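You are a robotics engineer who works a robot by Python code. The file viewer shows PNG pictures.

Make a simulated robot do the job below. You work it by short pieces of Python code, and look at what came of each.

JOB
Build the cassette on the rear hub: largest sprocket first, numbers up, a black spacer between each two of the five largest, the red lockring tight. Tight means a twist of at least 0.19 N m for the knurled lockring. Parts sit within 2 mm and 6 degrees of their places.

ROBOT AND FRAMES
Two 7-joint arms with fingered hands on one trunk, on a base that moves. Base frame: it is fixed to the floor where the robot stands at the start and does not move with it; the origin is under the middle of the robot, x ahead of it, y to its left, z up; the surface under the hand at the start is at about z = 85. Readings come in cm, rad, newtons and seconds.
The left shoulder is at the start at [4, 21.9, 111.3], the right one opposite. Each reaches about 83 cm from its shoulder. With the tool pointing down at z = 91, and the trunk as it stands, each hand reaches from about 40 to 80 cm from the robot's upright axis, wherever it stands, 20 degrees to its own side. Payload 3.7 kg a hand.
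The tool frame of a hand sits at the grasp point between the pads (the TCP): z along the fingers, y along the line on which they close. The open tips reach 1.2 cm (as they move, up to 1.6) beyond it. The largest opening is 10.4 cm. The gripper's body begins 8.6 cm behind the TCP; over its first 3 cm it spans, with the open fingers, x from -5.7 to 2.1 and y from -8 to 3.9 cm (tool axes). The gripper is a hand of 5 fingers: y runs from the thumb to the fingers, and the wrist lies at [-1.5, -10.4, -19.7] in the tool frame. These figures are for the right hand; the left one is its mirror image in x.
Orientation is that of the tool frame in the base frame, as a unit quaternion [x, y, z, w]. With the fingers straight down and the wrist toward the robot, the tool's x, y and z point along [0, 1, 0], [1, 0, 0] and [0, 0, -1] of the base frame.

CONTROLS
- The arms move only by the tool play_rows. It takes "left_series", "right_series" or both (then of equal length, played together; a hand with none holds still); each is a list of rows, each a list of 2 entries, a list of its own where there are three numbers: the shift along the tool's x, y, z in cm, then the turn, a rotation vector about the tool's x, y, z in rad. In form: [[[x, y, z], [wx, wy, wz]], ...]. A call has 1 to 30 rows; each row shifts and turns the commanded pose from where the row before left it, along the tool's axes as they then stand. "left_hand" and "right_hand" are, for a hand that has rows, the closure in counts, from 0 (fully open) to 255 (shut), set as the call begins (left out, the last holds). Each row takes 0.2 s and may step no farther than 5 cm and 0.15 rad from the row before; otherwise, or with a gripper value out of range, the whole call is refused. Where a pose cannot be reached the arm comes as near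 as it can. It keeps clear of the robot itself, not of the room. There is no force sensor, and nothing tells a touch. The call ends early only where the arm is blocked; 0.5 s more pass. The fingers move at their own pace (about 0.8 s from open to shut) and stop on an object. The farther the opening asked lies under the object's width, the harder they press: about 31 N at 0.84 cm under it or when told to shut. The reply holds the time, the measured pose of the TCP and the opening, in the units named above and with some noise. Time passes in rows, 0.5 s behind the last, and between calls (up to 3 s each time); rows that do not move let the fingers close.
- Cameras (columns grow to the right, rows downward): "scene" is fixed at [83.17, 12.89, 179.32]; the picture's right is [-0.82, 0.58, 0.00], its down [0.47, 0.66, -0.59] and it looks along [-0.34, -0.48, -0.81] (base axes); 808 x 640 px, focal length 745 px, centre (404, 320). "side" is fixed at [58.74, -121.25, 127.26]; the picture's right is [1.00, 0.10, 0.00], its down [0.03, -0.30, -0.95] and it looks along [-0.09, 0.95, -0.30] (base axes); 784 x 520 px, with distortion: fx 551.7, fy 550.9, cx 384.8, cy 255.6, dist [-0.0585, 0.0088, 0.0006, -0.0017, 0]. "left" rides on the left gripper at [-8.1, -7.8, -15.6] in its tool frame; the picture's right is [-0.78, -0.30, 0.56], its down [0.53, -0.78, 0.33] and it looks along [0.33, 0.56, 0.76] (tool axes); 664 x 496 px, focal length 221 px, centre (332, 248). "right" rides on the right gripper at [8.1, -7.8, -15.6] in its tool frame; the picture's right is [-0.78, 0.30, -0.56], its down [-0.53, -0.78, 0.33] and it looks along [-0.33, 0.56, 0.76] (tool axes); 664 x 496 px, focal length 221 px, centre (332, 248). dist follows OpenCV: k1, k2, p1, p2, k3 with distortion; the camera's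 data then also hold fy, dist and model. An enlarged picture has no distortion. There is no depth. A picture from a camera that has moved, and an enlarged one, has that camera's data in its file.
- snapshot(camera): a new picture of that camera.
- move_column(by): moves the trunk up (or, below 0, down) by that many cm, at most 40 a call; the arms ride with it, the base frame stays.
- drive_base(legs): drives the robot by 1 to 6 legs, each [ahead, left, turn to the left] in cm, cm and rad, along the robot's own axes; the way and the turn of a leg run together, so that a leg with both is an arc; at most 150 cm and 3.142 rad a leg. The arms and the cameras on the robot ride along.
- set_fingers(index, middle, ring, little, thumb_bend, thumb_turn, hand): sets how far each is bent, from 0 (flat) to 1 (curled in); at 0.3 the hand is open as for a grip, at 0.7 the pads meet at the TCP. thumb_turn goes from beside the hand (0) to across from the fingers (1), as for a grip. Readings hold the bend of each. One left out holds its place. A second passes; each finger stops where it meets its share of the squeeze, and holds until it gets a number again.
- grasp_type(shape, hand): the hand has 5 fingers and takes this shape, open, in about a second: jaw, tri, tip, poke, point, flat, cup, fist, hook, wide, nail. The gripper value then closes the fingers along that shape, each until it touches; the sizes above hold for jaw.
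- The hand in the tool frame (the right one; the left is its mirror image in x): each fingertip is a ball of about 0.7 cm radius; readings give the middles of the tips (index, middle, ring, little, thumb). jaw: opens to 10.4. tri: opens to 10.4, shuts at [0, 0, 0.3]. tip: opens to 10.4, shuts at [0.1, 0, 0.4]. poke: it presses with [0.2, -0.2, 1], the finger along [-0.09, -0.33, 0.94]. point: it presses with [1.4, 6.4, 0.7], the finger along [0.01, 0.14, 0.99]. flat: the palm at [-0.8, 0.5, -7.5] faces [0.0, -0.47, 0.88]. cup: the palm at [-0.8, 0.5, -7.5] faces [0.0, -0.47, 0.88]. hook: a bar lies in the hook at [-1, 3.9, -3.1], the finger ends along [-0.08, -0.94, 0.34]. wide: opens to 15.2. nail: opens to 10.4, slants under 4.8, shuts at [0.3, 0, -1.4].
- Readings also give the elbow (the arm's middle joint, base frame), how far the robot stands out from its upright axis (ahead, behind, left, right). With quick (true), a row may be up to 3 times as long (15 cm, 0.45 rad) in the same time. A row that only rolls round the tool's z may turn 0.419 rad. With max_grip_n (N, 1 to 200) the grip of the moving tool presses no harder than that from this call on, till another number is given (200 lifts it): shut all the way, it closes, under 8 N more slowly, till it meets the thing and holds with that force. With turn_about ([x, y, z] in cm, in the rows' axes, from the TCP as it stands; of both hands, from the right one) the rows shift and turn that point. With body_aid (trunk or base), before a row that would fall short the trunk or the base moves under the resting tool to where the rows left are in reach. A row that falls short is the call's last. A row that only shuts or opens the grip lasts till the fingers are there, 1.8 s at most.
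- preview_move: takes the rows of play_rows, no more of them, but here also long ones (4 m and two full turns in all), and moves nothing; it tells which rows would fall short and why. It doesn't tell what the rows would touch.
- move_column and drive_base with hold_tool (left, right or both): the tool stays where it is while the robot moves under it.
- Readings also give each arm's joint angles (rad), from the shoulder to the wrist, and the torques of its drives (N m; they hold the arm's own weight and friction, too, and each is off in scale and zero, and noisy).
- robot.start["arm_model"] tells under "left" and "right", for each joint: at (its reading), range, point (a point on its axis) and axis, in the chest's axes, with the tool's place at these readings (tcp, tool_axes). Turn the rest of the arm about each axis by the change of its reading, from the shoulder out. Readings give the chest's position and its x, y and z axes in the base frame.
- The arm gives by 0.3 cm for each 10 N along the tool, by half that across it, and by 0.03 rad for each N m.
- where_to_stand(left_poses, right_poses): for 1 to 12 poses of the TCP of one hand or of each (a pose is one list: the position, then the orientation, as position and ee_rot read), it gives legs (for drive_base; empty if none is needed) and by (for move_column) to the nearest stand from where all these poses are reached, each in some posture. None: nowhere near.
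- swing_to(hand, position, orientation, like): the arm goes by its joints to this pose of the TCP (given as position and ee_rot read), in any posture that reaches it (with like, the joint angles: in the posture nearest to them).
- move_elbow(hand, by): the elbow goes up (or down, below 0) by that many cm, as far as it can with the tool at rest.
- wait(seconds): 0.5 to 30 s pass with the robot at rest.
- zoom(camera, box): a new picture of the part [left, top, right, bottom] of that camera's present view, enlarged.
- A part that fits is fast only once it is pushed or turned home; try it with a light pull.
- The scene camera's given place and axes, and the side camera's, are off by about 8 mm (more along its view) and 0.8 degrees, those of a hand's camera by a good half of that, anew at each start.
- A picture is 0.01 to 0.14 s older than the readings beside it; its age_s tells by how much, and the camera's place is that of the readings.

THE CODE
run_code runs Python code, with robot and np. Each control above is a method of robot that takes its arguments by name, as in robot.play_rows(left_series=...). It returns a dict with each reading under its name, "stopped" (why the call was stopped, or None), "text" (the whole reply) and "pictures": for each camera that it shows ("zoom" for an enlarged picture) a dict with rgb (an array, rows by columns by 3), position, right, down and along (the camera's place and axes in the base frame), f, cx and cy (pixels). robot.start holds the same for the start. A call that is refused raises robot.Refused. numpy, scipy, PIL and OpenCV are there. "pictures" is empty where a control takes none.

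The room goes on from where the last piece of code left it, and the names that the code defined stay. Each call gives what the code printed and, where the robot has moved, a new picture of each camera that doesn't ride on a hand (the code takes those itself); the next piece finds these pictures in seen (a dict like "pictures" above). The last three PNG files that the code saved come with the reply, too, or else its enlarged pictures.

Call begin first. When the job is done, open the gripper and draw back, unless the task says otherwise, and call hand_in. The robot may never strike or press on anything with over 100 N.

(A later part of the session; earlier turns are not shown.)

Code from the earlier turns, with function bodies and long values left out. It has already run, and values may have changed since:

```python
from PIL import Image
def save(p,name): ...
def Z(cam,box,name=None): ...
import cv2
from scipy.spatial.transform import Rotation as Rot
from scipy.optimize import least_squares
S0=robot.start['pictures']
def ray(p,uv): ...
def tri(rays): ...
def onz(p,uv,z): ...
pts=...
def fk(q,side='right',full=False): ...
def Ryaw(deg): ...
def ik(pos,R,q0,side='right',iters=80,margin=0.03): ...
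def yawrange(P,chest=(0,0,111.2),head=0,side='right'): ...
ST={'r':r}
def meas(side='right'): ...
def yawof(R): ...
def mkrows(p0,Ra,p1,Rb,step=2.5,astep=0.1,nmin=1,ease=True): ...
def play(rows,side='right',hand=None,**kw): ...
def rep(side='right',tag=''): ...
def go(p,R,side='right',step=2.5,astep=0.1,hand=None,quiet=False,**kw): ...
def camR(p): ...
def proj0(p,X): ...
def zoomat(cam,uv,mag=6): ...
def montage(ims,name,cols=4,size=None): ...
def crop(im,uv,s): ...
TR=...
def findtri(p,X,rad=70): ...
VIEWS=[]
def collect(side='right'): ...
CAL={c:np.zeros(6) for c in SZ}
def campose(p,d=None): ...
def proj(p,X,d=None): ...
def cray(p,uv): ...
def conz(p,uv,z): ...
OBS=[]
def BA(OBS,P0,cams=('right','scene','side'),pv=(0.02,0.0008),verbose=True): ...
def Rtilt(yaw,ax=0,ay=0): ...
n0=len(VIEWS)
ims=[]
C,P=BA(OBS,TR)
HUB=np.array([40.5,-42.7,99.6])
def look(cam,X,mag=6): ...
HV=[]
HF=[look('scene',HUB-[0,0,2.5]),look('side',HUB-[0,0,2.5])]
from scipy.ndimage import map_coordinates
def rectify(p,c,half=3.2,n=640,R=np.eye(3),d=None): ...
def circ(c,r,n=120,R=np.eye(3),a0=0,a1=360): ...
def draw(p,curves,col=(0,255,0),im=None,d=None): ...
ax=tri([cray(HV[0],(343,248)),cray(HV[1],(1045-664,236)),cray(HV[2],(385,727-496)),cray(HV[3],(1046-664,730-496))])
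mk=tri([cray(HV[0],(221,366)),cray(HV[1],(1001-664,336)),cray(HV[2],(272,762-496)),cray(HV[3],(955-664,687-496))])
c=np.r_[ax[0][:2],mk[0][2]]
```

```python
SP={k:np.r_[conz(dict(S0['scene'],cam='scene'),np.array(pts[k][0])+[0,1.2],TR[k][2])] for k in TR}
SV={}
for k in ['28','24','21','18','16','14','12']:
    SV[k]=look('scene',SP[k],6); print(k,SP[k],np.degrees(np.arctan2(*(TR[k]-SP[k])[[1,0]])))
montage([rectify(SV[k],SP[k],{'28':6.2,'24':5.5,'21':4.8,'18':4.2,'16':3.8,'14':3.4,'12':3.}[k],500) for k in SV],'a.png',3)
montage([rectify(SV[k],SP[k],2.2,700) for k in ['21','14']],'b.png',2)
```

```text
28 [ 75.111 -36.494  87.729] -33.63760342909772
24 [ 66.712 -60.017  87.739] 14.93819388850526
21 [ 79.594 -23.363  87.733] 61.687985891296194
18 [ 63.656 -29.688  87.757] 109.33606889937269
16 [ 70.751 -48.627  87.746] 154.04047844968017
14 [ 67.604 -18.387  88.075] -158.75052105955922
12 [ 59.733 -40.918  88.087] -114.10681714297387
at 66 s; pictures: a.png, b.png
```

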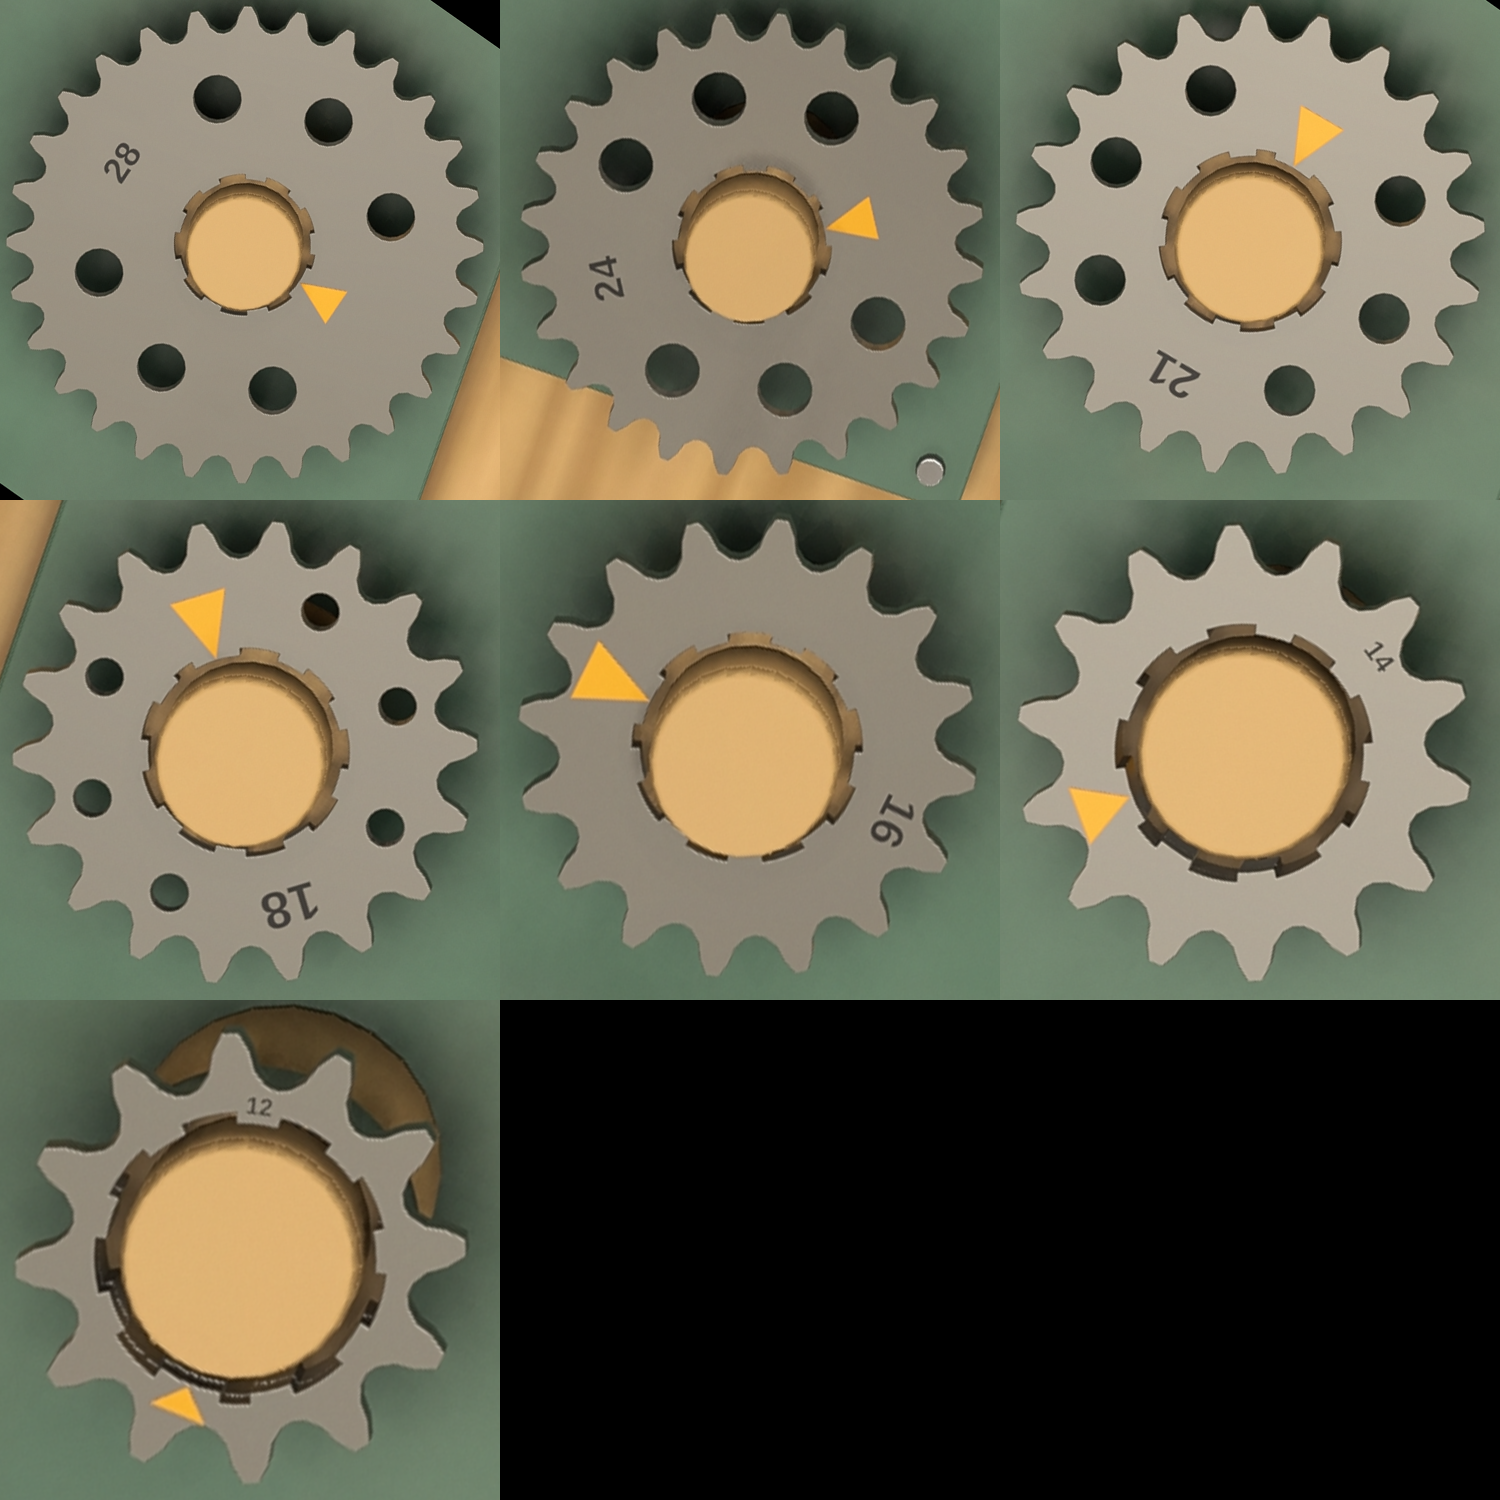

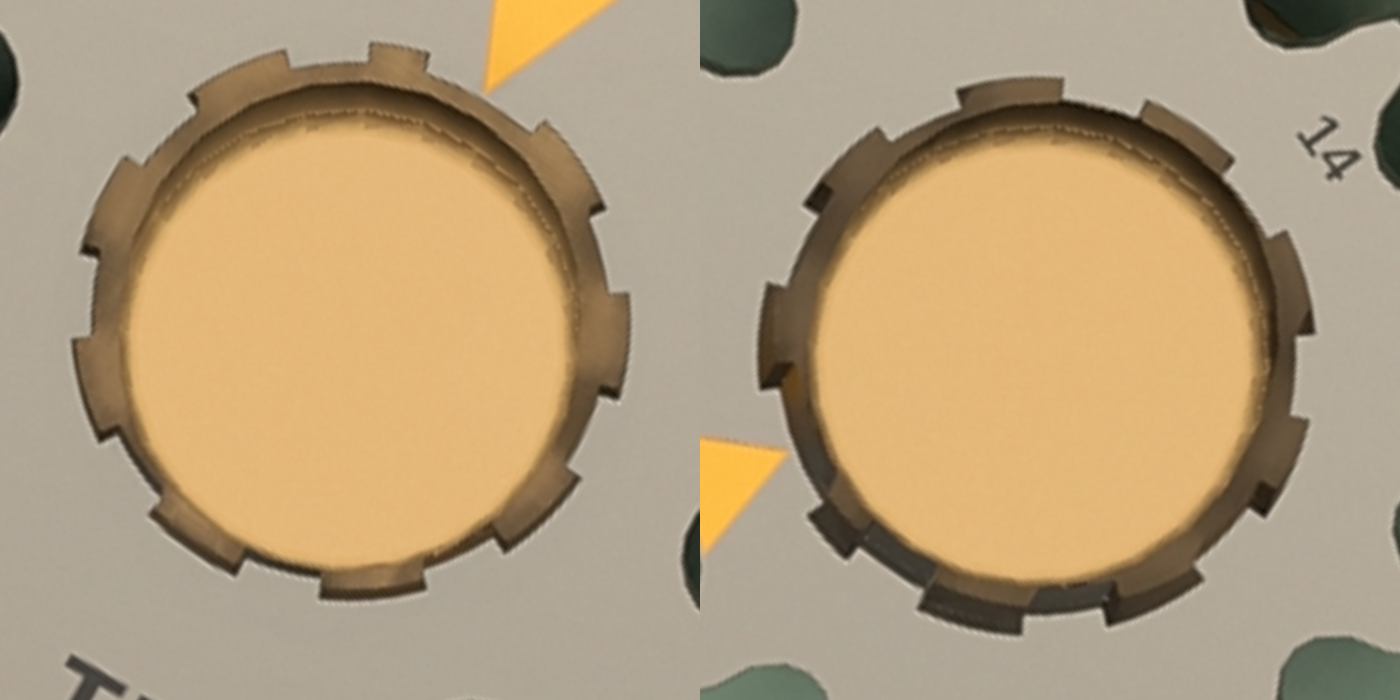

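```python
def prep(p):
    if '_im' not in p:
        im=np.asarray(p['rgb']).astype(np.float32); p['_im']=cv2.GaussianBlur(im,(0,0),0.7)
    return p['_im']
def samp(p,uv):
    im=prep(p);sh=uv.shape[:-1];q=(uv.reshape(-1,2)-0.5).astype(np.float64)
    return np.stack([map_coordinates(im[...,c],[q[:,1],q[:,0]],order=1,mode='nearest') for c in range(3)],-1).reshape(*sh,3)
def edges(p,X,Nn,w=6,thr=4,inside=None,d=None,sig=None):
    uv=proj(p,X,d); 
    T=Nn[1]; N3=Nn[0]
    t=proj(p,X+0.01*T,d)-uv; t/=np.linalg.norm(t,axis=1)[:,None]+1e-12
    n=np.c_[t[:,1],-t[:,0]]; o=proj(p,X+0.01*N3,d)-uv; n*=np.sign((n*o).sum(1))[:,None]
    s=np.arange(-w-1,w+1.01,0.5)
    pr=samp(p,uv[:,None]+s[None,:,None]*n[:,None])
    g=np.linalg.norm(pr[:,2:]-pr[:,:-2],axis=2);s1=s[1:-1]
    pk=np.zeros_like(g,bool);pk[:,1:-1]=(g[:,1:-1]>=g[:,:-2])&(g[:,1:-1]>g[:,2:])
    sc=np.where(pk&(g>thr),np.sqrt(g)*np.exp(-s1**2/(2*(sig or w*0.6)**2)),0)
    j=np.clip(sc.argmax(1),1,len(s1)-2);i=np.arange(len(X))
    a,b,c=g[i,j-1],g[i,j],g[i,j+1]
    off=s1[j]+0.5*np.clip(0.5*(a-c)/(a-2*b+c-1e-9),-1,1)
    H,W=p['rgb'].shape[:2]
    ok=(sc.max(1)>0)&(uv[:,0]>w)&(uv[:,0]<W-w)&(uv[:,1]>w)&(uv[:,1]<H-w)
    e=uv+off[:,None]*n
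    if inside is not None: ok&=inside(samp(p,e-2.5*n))
    return e,n,ok
def greyface(c): 
    return (c[:,0]>70)&(c[:,0]>=c[:,1]-1)&(c[:,0]-c[:,2]<0.25*c[:,0])
def polyline(P,closed=True,step=0.06,trim=0.0):
    P=np.array(P,float);X=[];T=[]
    for i in range(len(P)-(0 if closed else 1)):
        a,b=P[i],P[(i+1)%len(P)];L=np.linalg.norm(b-a)
        if L<1e-6 or L<=2*trim: continue
        n=max(1,int(round((L-2*trim)/step)));s=trim+(np.arange(n)+.5)/n*(L-2*trim)
        X.append(a+s[:,None]*(b-a)/L);T.append(np.tile((b-a)/L,(n,1)))
    return np.vstack(X),np.vstack(T)
def pol(r,a): a=np.radians(a);return np.c_[r*np.cos(a),r*np.sin(a)]
KN=np.array([0,0.07,0.14,0.21,0.28,0.35,0.425,0.5])
def spmodel(N,g):
    # g: prof (radii minus pitch radius at KN), rt, rs, sw, nw ; returns pts, outward normal, tangent, group
    Rp=1.27/2/np.sin(np.pi/N);pr=np.array(g['prof'])
    ph=np.r_[KN,1-KN[-2:0:-1]];rr=np.r_[pr,pr[-2:0:-1]]+Rp
    P=np.vstack([pol(rr,(k+ph)*360/N+g.get('ph',0)) for k in range(N)])
    Xo=(P+np.roll(P,-1,0))/2;To=np.roll(P,-1,0)-P;To/=np.linalg.norm(To,axis=1)[:,None]
    No=np.c_[To[:,1],-To[:,0]]
    Xs=[Xo];Ns=[No];G=[np.zeros(len(Xo))]
    for k in range(9):
        a0=20+40*k-g['sw']/2+(g['nw'] if k==0 else 0);a1=20+40*k+g['sw']/2;a2=60+40*k-g['sw']/2+(g['nw'] if k==8 else 0)
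        for r_,b0,b1 in[(g['rs'],a0,a1),(g['rt'],a1,a2)]:
            a=b0+(b1-b0)*np.linspace(0.17,0.83,6);Xs.append(pol(r_,a));Ns.append(-pol(1,a));G.append(np.ones(6))
        for b,sg in[(a0,1),(a1,-1)]:
            Xs.append(pol(np.array([.4,.6])*(g['rs']-g['rt'])+g['rt'],b));Ns.append(sg*pol(np.ones(2),b+90));G.append(2*np.ones(2))
    if g.get('hr'):
        for b in g['ha']:
            a=np.arange(16)*22.5;Xs.append(pol(g['hR'],b)+pol(g['hr'],a));Ns.append(-pol(1,a));G.append(3*np.ones(16))
    X=np.vstack(Xs);Nn=np.vstack(Ns);z=np.zeros((len(X),1))
    return np.c_[X,z],np.c_[Nn,z],np.c_[-Nn[:,1],Nn[:,0],z],np.concatenate(G)
def PR(x): # x: px,py,pz,tiltx,tilty,yaw(deg)
    return np.array(x[:3]),Rot.from_rotvec(np.radians([x[3],x[4],0])).as_matrix()@Rot.from_euler('z',x[5],degrees=True).as_matrix()
def fit(views,modelf,x0,free,ws=(10,6,4,3),inside=greyface,faronly=False,prior=None,verbose=True,thr=4,maskf=None):
    # modelf(x)->world pts, normals, tangents, groups
    x=np.array(x0,float);free=np.array(free)
    for w in ws:
        X,Nn,T,G=modelf(x);E=[]
        for p in views:
            e,n,ok=edges(p,X,(Nn,T),w,thr,inside)
            if faronly:
                o,_=campose(p);v=o-X;v/=np.linalg.norm(v,axis=1)[:,None];ok&=(v*Nn).sum(1)<0.05
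            if maskf is not None: ok&=maskf(p,X,Nn,G)
            E.append((p,e,n,ok))
        def res(y):
            xx=x.copy();xx[free]=y;X=modelf(xx)[0]
            out=[((proj(p,X[ok])-e[ok])*n[ok]).sum(1) for p,e,n,ok in E]
            if prior is not None: out.append(((xx-np.array(x0))/np.array(prior))[free]*0.5)
            return np.concatenate(out)
        s=least_squares(res,x[free],loss='cauchy',f_scale=max(0.4,w/6),x_scale='jac');x[free]=s.x
    X=modelf(x)[0];info=[]
    for p,e,n,ok in E:
        rr=((proj(p,X[ok])-e[ok])*n[ok]).sum(1);info.append('%s n=%d inl=%d med=%.2f'%(p['cam'],ok.sum(),(np.abs(rr)<0.8).sum(),np.median(np.abs(rr)) if ok.any() else -1))
    if verbose:print('   fit',x,info)
    return x
def place(M,x):
    t,R=PR(x);return M[0]@R.T+t,M[1]@R.T,M[2]@R.T,M[3]
G0={'prof':[0.26,0.26,0.08,-0.12,-0.26,-0.34,-0.385,-0.40],'rt':1.63,'rs':1.76,'sw':22,'nw':9}
HOL={'28':(3.72,.59),'24':(3.27,.58),'21':(2.95,.48),'18':(2.56,.315)}
KEY0={k:np.degrees(np.arctan2(*(TR[k]-SP[k])[[1,0]])) for k in SP}
GEO={};POSE={};ims=[]
for k in SV:
    N=int(k);g=dict(G0)
    if k in HOL: g.update(hR=HOL[k][0],hr=HOL[k][1],ha=[4.5+45*j for j in(1,2,3,5,6,7)])
    x=np.r_[SP[k],0,0,KEY0[k]-4.5];M=spmodel(N,g)
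    print(k);x=fit([SV[k]],lambda x:place(M,x),x,[0,1,5],ws=(12,10,6,4))
    def gg(y):
        h=dict(g);h.update(prof=y[6:14],rt=y[14],rs=y[15],sw=y[16],nw=y[17],ph=y[18])
        if k in HOL:h.update(hR=y[19],hr=y[20],ha=np.array(g['ha'])+y[21])
        return h
    y=np.r_[x,g['prof'],g['rt'],g['rs'],g['sw'],g['nw'],0,g.get('hR',0),g.get('hr',0),0]
    y=fit([SV[k]],lambda y:place(spmodel(N,gg(y)),y),y,[0,1,5]+list(range(6,22 if k in HOL else 19)),ws=(6,4,3,3))
    GEO[k]=gg(y);POSE[k]=y[:6]
    if k in('28','12','16','21'): ims.append(draw(SV[k],[place(spmodel(N,GEO[k]),y)[0]],(255,0,0)))
montage(ims,'a.png',2)
```

```text
28
   fit [ 74.986 -36.363  87.729   0.      0.    -39.234] ['scene n=631 inl=483 med=0.41']
   fit [  74.986  -36.365   87.729    0.       0.     -39.285 -443.909 -207.239 -440.829  595.499   49.698    3.621   60.825    9.467    1.631    1.761   22.61
   10.255    0.027    3.682    0.596    0.526] ['scene n=363 inl=354 med=0.14']
24
   fit [ 66.757 -59.896  87.739   0.      0.      7.798] ['scene n=558 inl=474 med=0.32']
   fit [     66.757     -59.897      87.739       0.          0.          7.743 -380626.255  -74630.001 -578456.311 -478434.982  245901.042  266057.578  348280.997
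      -1.992       1.633       1.758      22.22       10.044       0.007       3.277       0.595       0.529] ['scene n=226 inl=212 med=0.14']
21
   fit [ 79.597 -23.181  87.733   0.      0.     54.779] ['scene n=534 inl=404 med=0.43']
   fit [ 79.597 -23.182  87.733   0.      0.     54.756  21.429 -18.956  17.472 -19.488  16.277 -17.549  13.795 -15.905   1.63    1.761  22.651   9.8     0.037
   2.978   0.487   0.488] ['scene n=248 inl=243 med=0.10']
18
   fit [ 63.571 -29.725  87.757   0.      0.    101.761] ['scene n=465 inl=379 med=0.30']
   fit [     63.571     -29.725      87.757       0.          0.        101.753   14091.374  -43770.39    65263.175  -15527.323  -40380.474 -129493.259   35512.414
   -1478.965       1.631       1.761      22.534       9.849      -0.          2.676       0.321       0.484] ['scene n=239 inl=239 med=0.09']
16
   fit [ 70.709 -48.591  87.746   0.      0.    148.757] ['scene n=357 inl=337 med=0.26']
   fit [      70.709      -48.589       87.746        0.           0.         148.775  2727506.859    69688.987 -1054156.831  1529833.884     1799.822    -1752.35
     1724.567    -1716.337        1.631        1.757       22.542       10.294       -0.004        0.           0.           0.   ] ['scene n=139 inl=133 med=0.17']
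14
   fit [  67.522  -18.428   88.075    0.       0.    -164.247] ['scene n=336 inl=310 med=0.28']
   fit [     67.522     -18.428      88.075       0.          0.       -164.253 -256729.08   -25005.166  106750.951 -606277.527    1006.807    -976.358     958.143
    -953.109       1.626       1.758      22.565      10.005      -0.003       0.          0.          0.   ] ['scene n=144 inl=144 med=0.09']
12
   fit [  59.623  -41.017   88.087    0.       0.    -117.253] ['scene n=308 inl=299 med=0.25']
   fit [     59.622     -41.018      88.087       0.          0.       -117.257   84195.549 -159743.89    83590.978  -31008.339      -8.53        3.387      -6.879
       2.552       1.623       1.753      22.289       9.881       0.033       0.          0.          0.   ] ['scene n=142 inl=141 med=0.09']
at 66 s; pictures: a.png
```

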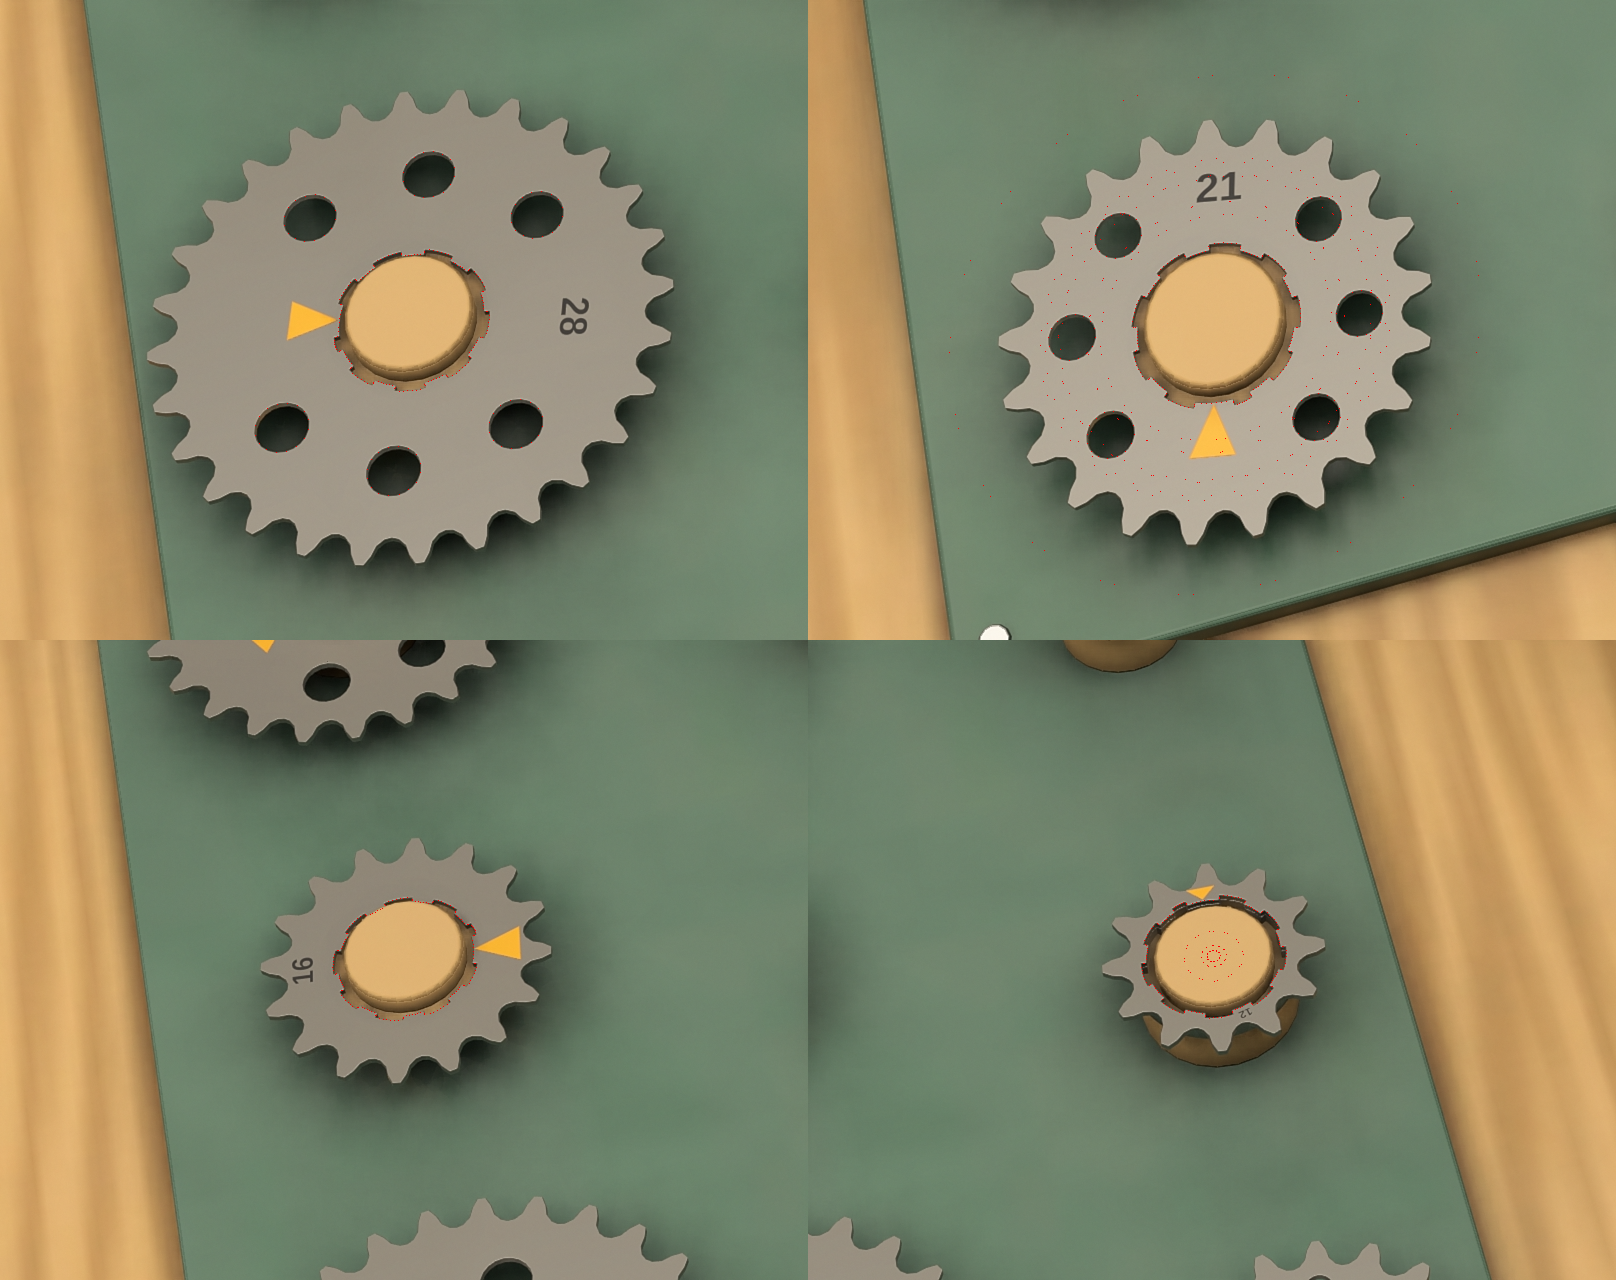

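```python
G0.update(sw=22.5,nw=10)
HOL={'28':(3.682,.596),'24':(3.277,.595),'21':(2.978,.487),'18':(2.676,.321)}
ims=[]
for k in SV:
    N=int(k);g=dict(G0)
    if k in HOL: g.update(hR=HOL[k][0],hr=HOL[k][1],ha=[5+45*j for j in(1,2,3,5,6,7)])
    def gg(y):
        h=dict(g);h.update(prof=y[6:14]);return h
    y=np.r_[POSE[k],g['prof']]
    y=fit([SV[k]],lambda y:place(spmodel(N,gg(y)),y),y,[0,1,5]+list(range(6,14)),ws=(4,3,3),prior=[1,1,1,1,1,10]+[.02]*8)
    GEO[k]=gg(y);POSE[k]=y[:6]
MOD={k:spmodel(int(k),GEO[k]) for k in GEO}
# hub, seen from straight above: spline outline against the bright shoulder
def hubmodel(y):
    # y: pose6, r_root, r_out, width, narrow, dz_out, r_in
    Xs=[];Ns=[];G=[]
    for k in range(9):
        a0=20+40*k-y[8]/2+(y[9] if k==0 else 0);a1=20+40*k+y[8]/2;a2=60+40*k-y[8]/2+(y[9] if k==8 else 0)
        a=a0+(a1-a0)*np.linspace(.2,.8,6);Xs.append(np.c_[pol(y[7],a),-y[10]+0*a]);Ns.append(pol(1,a));G+=[0]*6
        a=a1+(a2-a1)*np.linspace(.2,.8,6);Xs.append(np.c_[pol(y[6],a),0*a]);Ns.append(pol(1,a));G+=[1]*6
        for b,sg in[(a0,-1),(a1,1)]:
            Xs.append(np.c_[pol(np.array([.45,.7])*(y[7]-y[6])+y[6],b),-y[10]*np.ones(2)]);Ns.append(sg*pol(np.ones(2),b+90));G+=[2]*2
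    a=np.arange(0,360,4.);Xs.append(np.c_[pol(y[11],a),0*a]);Ns.append(-pol(1,a));G+=[3]*len(a)
    X=np.vstack(Xs);Nn=np.vstack(Ns);z=np.zeros((len(X),1))
    return place((X,np.c_[Nn,z],np.c_[-Nn[:,1],Nn[:,0],z],np.array(G)),y)
yh=np.r_[40.46,-42.78,99.56,0,0,156,1.59,1.72,19,10,0.1,1.44]
y0=fit([HV[0]],hubmodel,yh,[0,1,5,6,7,8,9,11],ws=(8,5,3),inside=None)
im=draw(HV[0],[hubmodel(y0)[0]],(255,0,0));Image.fromarray(cv2.resize(im[80:430,130:530],None,fx=3,fy=3,interpolation=cv2.INTER_CUBIC)).save('a.png')
def hubmask(p,X,Nn,G):
    o,_=campose(p);v=o-X;v/=np.linalg.norm(v,axis=1)[:,None]
    return (G==3)|(((v*Nn).sum(1)<0.0)&(G==1))
for p in HV:
    y=fit([p],hubmodel,np.r_[y0[:2],99.56,y0[3:]],[0,1],ws=(10,6,3),inside=None,maskf=hubmask)
yF=fit(HF,hubmodel,np.r_[40.5,-42.76,99.58,y0[3:]],[0,1,2],ws=(4,3,2),inside=None,maskf=hubmask)
montage([cv2.resize(crop(draw(p,[hubmodel(yF)[0]],(255,0,0)),proj(p,yF[:3])[0],90),None,fx=4,fy=4,interpolation=cv2.INTER_CUBIC) for p in HF],'b.png',2)
```

```text
fit [ 74.986 -36.364  87.729   0.      0.    -39.254   0.269   0.213   0.108  -0.114  -0.339  -0.284  -0.462  -0.325] ['scene n=632 inl=630 med=0.14']
   fit [ 66.757 -59.896  87.739   0.      0.      7.77    0.395   0.133   0.178  -0.162  -0.27   -0.343  -0.4    -0.395] ['scene n=519 inl=481 med=0.14']
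   fit [ 79.597 -23.181  87.733   0.      0.     54.743   0.266   0.217   0.104  -0.113  -0.342  -0.282  -0.462  -0.308] ['scene n=533 inl=517 med=0.13']
   fit [ 63.571 -29.725  87.757   0.      0.    101.737   0.331   0.159   0.172  -0.16   -0.28   -0.339  -0.404  -0.397] ['scene n=491 inl=473 med=0.12']
   fit [ 70.709 -48.591  87.746   0.      0.    148.767   0.273   0.217   0.123  -0.122  -0.306  -0.306  -0.432  -0.362] ['scene n=362 inl=354 med=0.16']
   fit [  67.523  -18.428   88.075    0.       0.    -164.26     0.266    0.225    0.104   -0.112   -0.336   -0.283   -0.455   -0.323] ['scene n=338 inl=336 med=0.11']
   fit [  59.623  -41.017   88.087    0.       0.    -117.247    0.271    0.224    0.117   -0.123   -0.298   -0.311   -0.42    -0.369] ['scene n=307 inl=306 med=0.18']
   fit [ 40.433 -42.799  99.56    0.      0.    155.884   1.589   1.721  19.508   8.827   0.1     1.454] ['right n=214 inl=168 med=0.13']
   fit [ 40.432 -42.8    99.56    0.      0.    155.884   1.589   1.721  19.508   8.827   0.1     1.454] ['right n=141 inl=133 med=0.12']
   fit [ 40.517 -42.737  99.56    0.      0.    155.884   1.589   1.721  19.508   8.827   0.1     1.454] ['right n=109 inl=65 med=0.45']
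   fit [ 40.554 -42.787  99.56    0.      0.    155.884   1.589   1.721  19.508   8.827   0.1     1.454] ['right n=119 inl=96 med=0.28']
   fit [ 40.568 -42.855  99.56    0.      0.    155.884   1.589   1.721  19.508   8.827   0.1     1.454] ['right n=120 inl=76 med=0.62']
   fit [ 40.542 -42.777  99.588   0.      0.    155.884   1.589   1.721  19.508   8.827   0.1     1.454] ['scene n=119 inl=69 med=0.51', 'side n=101 inl=50 med=0.81']
at 66 s; pictures: a.png, b.png
```

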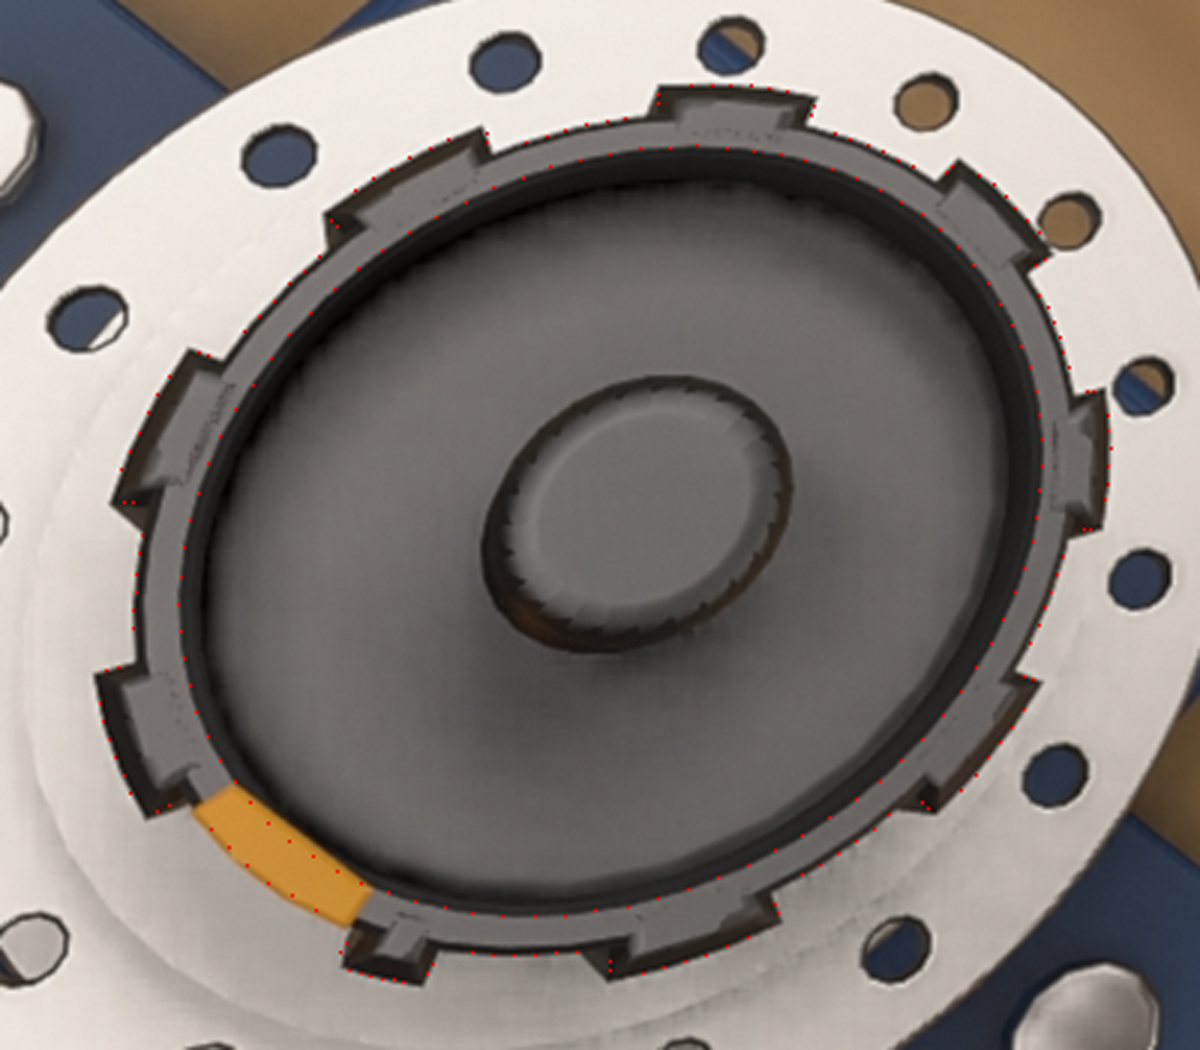

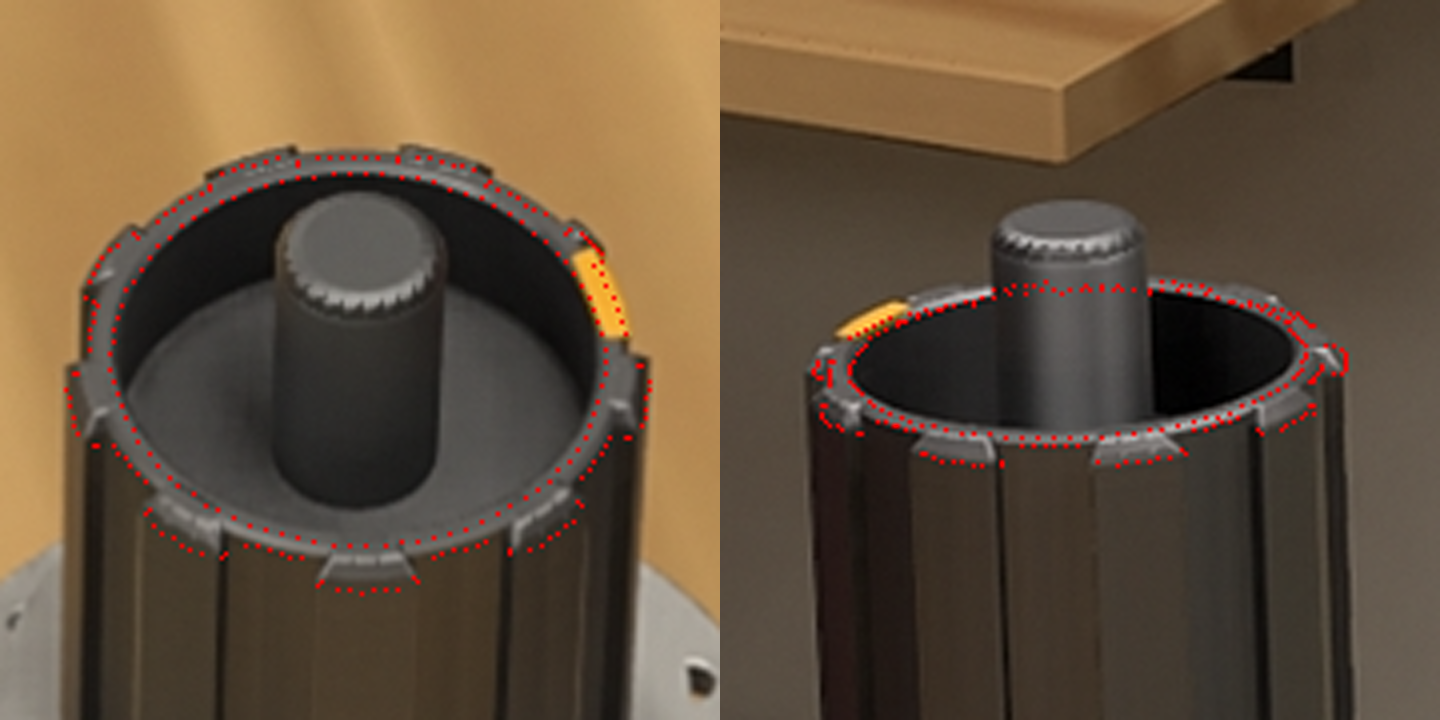

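```python
yh=np.r_[40.52,-42.78,99.58,0,0,155.9,1.589,1.721,19.5,9,0.1,1.45]
TR['hub']=yh[:3].copy()
for i,p in enumerate(HV+HF):
    y=fit([p],hubmodel,yh,[0,1],ws=(10,6,3,2) if i<4 else (4,3,2),inside=None,maskf=hubmask)
    OBS.append((p,'hub',proj(p,y[:3])[0],100+i if i<4 else p['cam']))
    if i>=4: OBS.extend([OBS[-1]]*3)
C,P=BA(OBS,TR);CAL.update(C);TR.update(P)
go([52,-50,108],Ryaw(5))
ZR=[[0,0,0],[0,0,0]]
def grip(c,n=3,side='right',**kw): return play([ZR]*n,side,hand=c,**kw)
FT={};ims=[]
for sh,cs in [('wide',[0,25,50,75,100]),('tri',[0,30,60,90,120,150,180]),('nail',[100,130,160,190])]:
    ST['r']=robot.grasp_type(shape=sh,hand='right')
    for c in cs:
        r=grip(c);FT[sh,c]=(r['right_width'],np.array(r['right_fingertips']),r['right_bend'])
        print(sh,c,r['right_width'],r['right_fingertips'],r['right_bend'])
        if (sh,c) in[('wide',50),('tri',60),('tri',150),('nail',160)]: ims.append(look('side',meas()[0]+[0,0,3],4)['rgb'])
montage(ims,'a.png',2)
```

```text
fit [ 40.543 -42.785  99.58    0.      0.    155.9     1.589   1.721  19.5     9.      0.1     1.45 ] ['right n=80 inl=39 med=0.81']
   fit [ 40.517 -42.726  99.58    0.      0.    155.9     1.589   1.721  19.5     9.      0.1     1.45 ] ['right n=103 inl=72 med=0.35']
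   fit [ 40.545 -42.785  99.58    0.      0.    155.9     1.589   1.721  19.5     9.      0.1     1.45 ] ['right n=111 inl=97 med=0.33']
   fit [ 40.562 -42.869  99.58    0.      0.    155.9     1.589   1.721  19.5     9.      0.1     1.45 ] ['right n=115 inl=66 med=0.65']
   fit [ 40.534 -42.785  99.58    0.      0.    155.9     1.589   1.721  19.5     9.      0.1     1.45 ] ['scene n=120 inl=71 med=0.55']
   fit [ 40.525 -42.735  99.58    0.      0.    155.9     1.589   1.721  19.5     9.      0.1     1.45 ] ['side n=101 inl=49 med=0.86']
rms 0.2514182679646861 big []
right [0.499 0.261 0.151] [ 0.027 -0.489  0.023] sd [0.042 0.03  0.05 ] [0.049 0.056 0.06 ]
scene [-0.436  0.063 -0.207] [-0.017 -0.027  0.033] sd [0.217 0.207 0.136] [0.111 0.117 0.052]
side [-0.136 -0.429  0.039] [-0.017 -0.044  0.088] sd [0.124 0.162 0.119] [0.096 0.079 0.092]
24 [ 69.111 -59.385  87.736] [0.033 0.04  0.071]
16 [ 68.59  -47.563  87.743] [0.026 0.026 0.066]
28 [ 76.985 -37.726  87.735] [0.032 0.027 0.066]
21 [ 80.816 -21.135  87.742] [0.04  0.037 0.066]
12 [ 58.931 -42.784  88.076] [0.021 0.022 0.062]
18 [ 62.899 -27.46   87.753] [0.026 0.024 0.062]
14 [ 65.535 -19.208  88.073] [0.031 0.031 0.066]
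hub [ 40.565 -42.784  99.543] [0.022 0.022 0.069]
0 [ 0.016  0.001 -0.031] [-0.009  0.049  0.013]
1 [ 0.035  0.031 -0.009] [-0.043  0.023 -0.009]
2 [-0.025  0.012  0.005] [-0.062 -0.014  0.038]
3 [ 0.041  0.006 -0.006] [-0.011  0.057  0.039]
4 [ 0.     0.009 -0.001] [ 0.001 -0.03  -0.07 ]
5 [ 0.012 -0.032  0.02 ] [ 0.138  0.064 -0.012]
6 [-0.031  0.002 -0.002] [-0.01  -0.064  0.014]
7 [ 0.015 -0.046  0.002] [ 0.077  0.025 -0.011]
8 [-0.095 -0.029  0.03 ] [ 0.043 -0.031  0.011]
9 [-0.011 -0.002 -0.027] [ 0.012 -0.063  0.013]
10 [-0.003  0.026  0.028] [-0.081  0.024 -0.016]
11 [-0.014  0.009 -0.006] [-0.024 -0.219 -0.024]
100 [-0.002  0.002 -0.002] [-0.004 -0.004 -0.001]
101 [ 0.012 -0.01   0.004] [ 0.023  0.025 -0.003]
102 [-0.002  0.009 -0.002] [-0.018 -0.005 -0.002]
103 [-0.    -0.023  0.003] [0.045 0.    0.005]
go right [ 52. -50. 108.] err [-0.21 -0.01 -0.17] [-0.169  0.155 -0.056] q [ 1.506  1.735 -1.157  1.78   1.602 -1.271  0.086]
wide 0 15.12 [[0.62, 8.3, -1.42], [-1.09, 8.3, -1.35], [-2.78, 8.37, -1.72], [-4.55, 7.87, -3.79], [0.06, -8.35, -1.53]] [0.14, 0.16, 0.13, 0.0, 0.0, 1.0]
wide 25 13.71 [[0.61, 7.49, -0.8], [-1.12, 7.58, -0.62], [-2.84, 7.58, -1.07], [-4.36, 7.19, -3.1], [0.04, -7.65, -0.79]] [0.21, 0.21, 0.18, 0.09, 0.0, 1.0]
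wide 50 12.33 [[0.6, 6.71, -0.33], [-1.12, 6.73, -0.14], [-2.67, 6.92, -0.48], [-4.28, 6.6, -2.5], [-0.02, -6.81, -0.32]] [0.26, 0.25, 0.24, 0.18, 0.01, 0.98]
wide 75 10.51 [[0.65, 6.09, 0.2], [-1.07, 6.06, 0.36], [-2.75, 6.21, -0.09], [-4.31, 5.98, -2.0], [0.01, -6.15, 0.09]] [0.29, 0.29, 0.29, 0.28, 0.3, 0.97]
wide 100 9.28 [[0.45, 4.95, 0.6], [-1.07, 5.43, 0.47], [-2.69, 5.47, -0.04], [-4.37, 5.3, -1.62], [0.02, -5.41, 0.31]] [0.35, 0.34, 0.34, 0.35, 0.36, 0.98]
tri 0 10.32 [[0.82, 5.44, 0.4], [-0.9, 5.93, 0.37], [-2.5, -0.65, -5.52], [-3.59, -0.78, -6.2], [0.07, -6.0, 0.17]] [0.33, 0.3, 0.95, 0.96, 0.3, 0.97]
tri 30 9.13 [[0.8, 5.29, 0.4], [-0.9, 5.23, 0.37], [-2.5, -0.65, -5.52], [-3.76, -0.72, -6.16], [-0.01, -5.31, 0.31]] [0.35, 0.35, 0.95, 0.96, 0.34, 0.98]
tri 60 7.96 [[0.7, 4.72, 0.51], [-0.87, 4.58, 0.35], [-2.5, -0.65, -5.52], [-3.55, -0.81, -6.2], [0.01, -4.75, 0.31]] [0.39, 0.4, 0.95, 0.96, 0.39, 0.99]
tri 90 6.86 [[0.82, 4.1, 0.45], [-0.92, 3.98, 0.39], [-2.5, -0.65, -5.52], [-3.75, -0.87, -6.2], [-0.02, -4.19, 0.35]] [0.44, 0.44, 0.95, 0.96, 0.43, 0.99]
tri 120 5.41 [[0.81, 3.39, 0.42], [-0.89, 3.51, 0.42], [-2.5, -0.65, -5.52], [-3.59, -0.8, -6.21], [-0.03, -3.52, 0.26]] [0.49, 0.49, 0.95, 0.96, 0.5, 1.0]
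tri 150 4.15 [[0.81, 2.8, 0.44], [-0.9, 2.86, 0.46], [-2.5, -0.65, -5.52], [-3.59, -0.8, -6.21], [0.04, -2.94, 0.4]] [0.54, 0.53, 0.95, 0.96, 0.54, 1.0]
tri 180 2.79 [[0.84, 2.16, 0.45], [-0.88, 2.14, 0.36], [-2.5, -0.65, -5.52], [-3.73, -0.85, -6.11], [-0.06, -2.31, 0.37]] [0.58, 0.59, 0.95, 0.96, 0.59, 1.0]
nail 100 6.3 [[0.0, 3.78, -0.14], [-0.92, -0.36, -4.68], [-2.5, -0.65, -5.52], [-3.73, -0.85, -6.11], [-0.07, -3.9, -0.39]] [0.48, 0.93, 0.95, 0.96, 0.39, 1.0]
nail 130 5.11 [[-0.05, 3.16, -1.17], [-0.92, -0.36, -4.68], [-2.5, -0.65, -5.52], [-3.57, -0.82, -6.24], [0.03, -3.33, -1.27]] [0.58, 0.93, 0.95, 0.96, 0.38, 1.0]
nail 160 4.05 [[0.19, 2.73, -1.39], [-0.92, -0.36, -4.68], [-2.5, -0.65, -5.52], [-3.57, -0.82, -6.24], [0.13, -2.8, -1.55]] [0.65, 0.93, 0.95, 0.96, 0.43, 1.0]
nail 190 2.63 [[0.21, 2.02, -1.42], [-0.92, -0.36, -4.68], [-2.5, -0.65, -5.52], [-3.57, -0.82, -6.24], [0.17, -2.17, -1.49]] [0.71, 0.93, 0.95, 0.96, 0.5, 1.0]
at 89 s; pictures: scene, side, a.png
```

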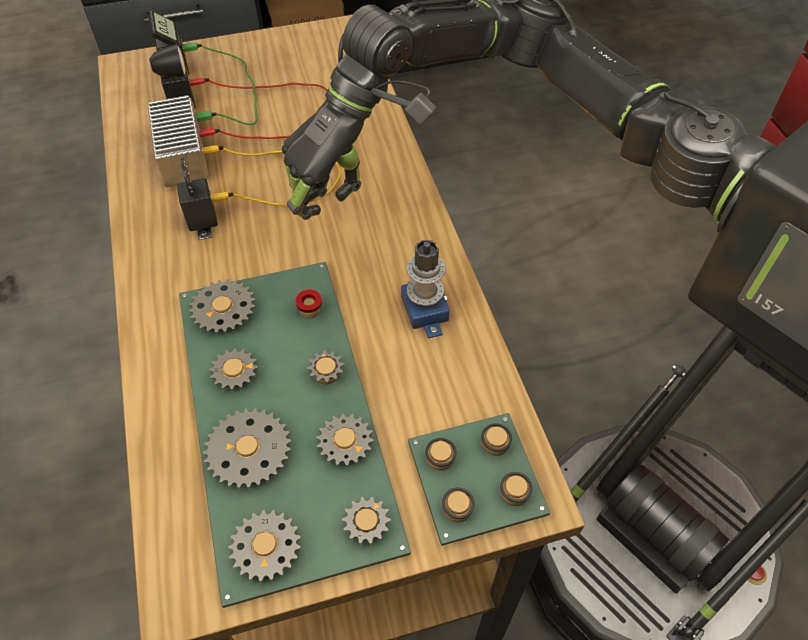

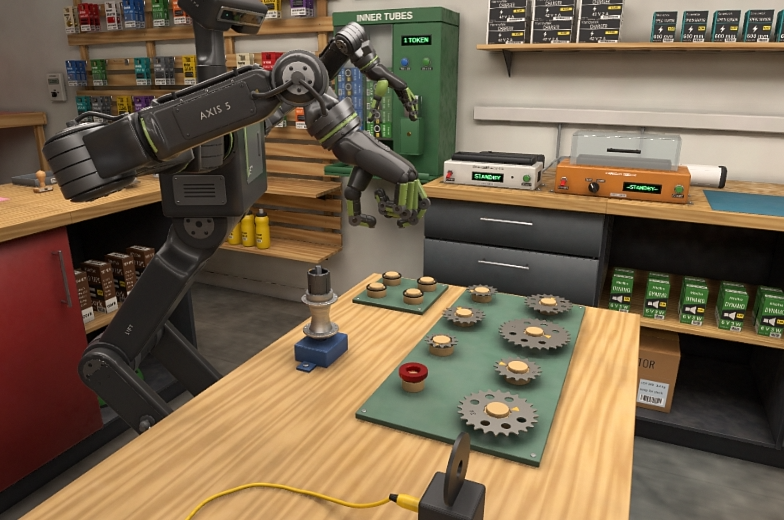

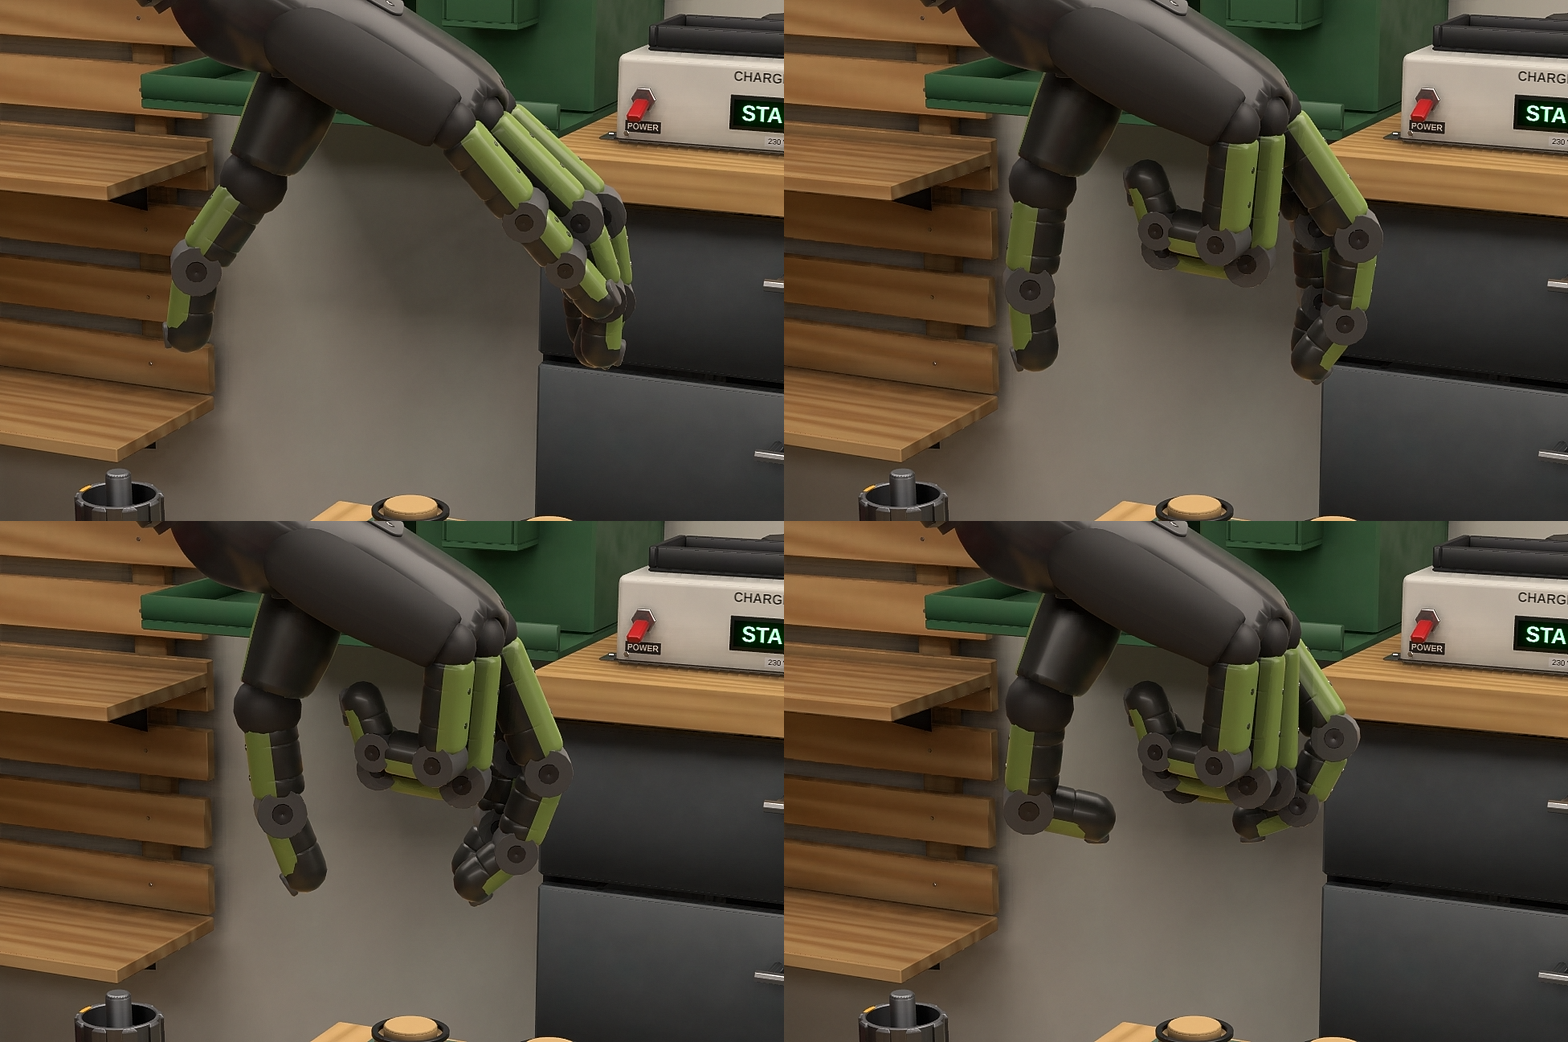

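```python
ST['r']=robot.grasp_type(shape='wide',hand='right'); grip(35)
go([41,-43,105],Ryaw(0))
def nudge(dp,drot=(0,0,0),n=1,side='right',extra=1,**kw):
    p,R=meas(side)
    rv=R.T@np.radians(drot)
    rows=[[(R.T@np.array(dp,float)/n).tolist(),(rv/n).tolist()]]*n+[ZR]*extra
    return play(rows,side,**kw)
def test(seq):
    for dp,dr in seq:
        p,R=meas();nudge(dp,dr);p1,R1=meas()
        print(dp,dr,'->',p1-p,np.degrees(Rot.from_matrix(R1@R.T).as_rotvec()))
O=(0,0,0)
test([(O,O)]*2+[((.05,0,0),O)]*4+[((-.05,0,0),O)]*4+[((0,.05,0),O)]*4+[((0,-.05,0),O)]*4+[((0,0,-.1),O)]*4+[(O,(0,0,.5))]*3)
```

```text
go right [ 41. -43. 105.] err [-0.01  0.06  0.18] [ 0.081 -0.405  0.486] q [ 1.573  2.077 -1.262  2.325  1.546 -1.19   0.394]
(0, 0, 0) (0, 0, 0) -> [0.02 0.05 0.02] [ 0.082  0.244 -0.486]
(0, 0, 0) (0, 0, 0) -> [0.1  0.01 0.04] [0. 0. 0.]
(0.05, 0, 0) (0, 0, 0) -> [-0.06 -0.16  0.07] [0. 0. 0.]
(0.05, 0, 0) (0, 0, 0) -> [-0.01  0.11 -0.04] [0. 0. 0.]
(0.05, 0, 0) (0, 0, 0) -> [0. 0. 0.] [0. 0. 0.]
(0.05, 0, 0) (0, 0, 0) -> [0. 0. 0.] [0. 0. 0.]
(-0.05, 0, 0) (0, 0, 0) -> [ 0.19 -0.01 -0.1 ] [0. 0. 0.]
(-0.05, 0, 0) (0, 0, 0) -> [0. 0. 0.] [0. 0. 0.]
(-0.05, 0, 0) (0, 0, 0) -> [-0.28 -0.06 -0.01] [0. 0. 0.]
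(-0.05, 0, 0) (0, 0, 0) -> [-0.04  0.05  0.05] [0. 0. 0.]
(0, 0.05, 0) (0, 0, 0) -> [-0.01  0.05 -0.03] [0. 0. 0.]
(0, 0.05, 0) (0, 0, 0) -> [-0.06  0.16 -0.23] [0. 0. 0.]
(0, 0.05, 0) (0, 0, 0) -> [ 0.12 -0.04  0.16] [0. 0. 0.]
(0, 0.05, 0) (0, 0, 0) -> [0.01 0.   0.  ] [0. 0. 0.]
(0, -0.05, 0) (0, 0, 0) -> [ 0.05 -0.11  0.01] [0. 0. 0.]
(0, -0.05, 0) (0, 0, 0) -> [0. 0. 0.] [0. 0. 0.]
(0, -0.05, 0) (0, 0, 0) -> [-0.02 -0.01  0.04] [0. 0. 0.]
(0, -0.05, 0) (0, 0, 0) -> [ 0.03 -0.02 -0.08] [0. 0. 0.]
(0, 0, -0.1) (0, 0, 0) -> [ 0.04  0.   -0.16] [0. 0. 0.]
(0, 0, -0.1) (0, 0, 0) -> [-0.06 -0.05  0.04] [0. 0. 0.]
(0, 0, -0.1) (0, 0, 0) -> [-0.09  0.08 -0.05] [0. 0. 0.]
(0, 0, -0.1) (0, 0, 0) -> [ 0.05  0.11 -0.12] [0. 0. 0.]
(0, 0, 0) (0, 0, 0.5) -> [ 0.02 -0.11  0.02] [-0.001 -0.001  0.486]
(0, 0, 0) (0, 0, 0.5) -> [ 0.01 -0.05  0.01] [0.08  0.081 0.567]
(0, 0, 0) (0, 0, 0.5) -> [-0.01  0.08  0.01] [ 0.082 -0.081  0.406]
at 107 s; pictures: scene, side
```

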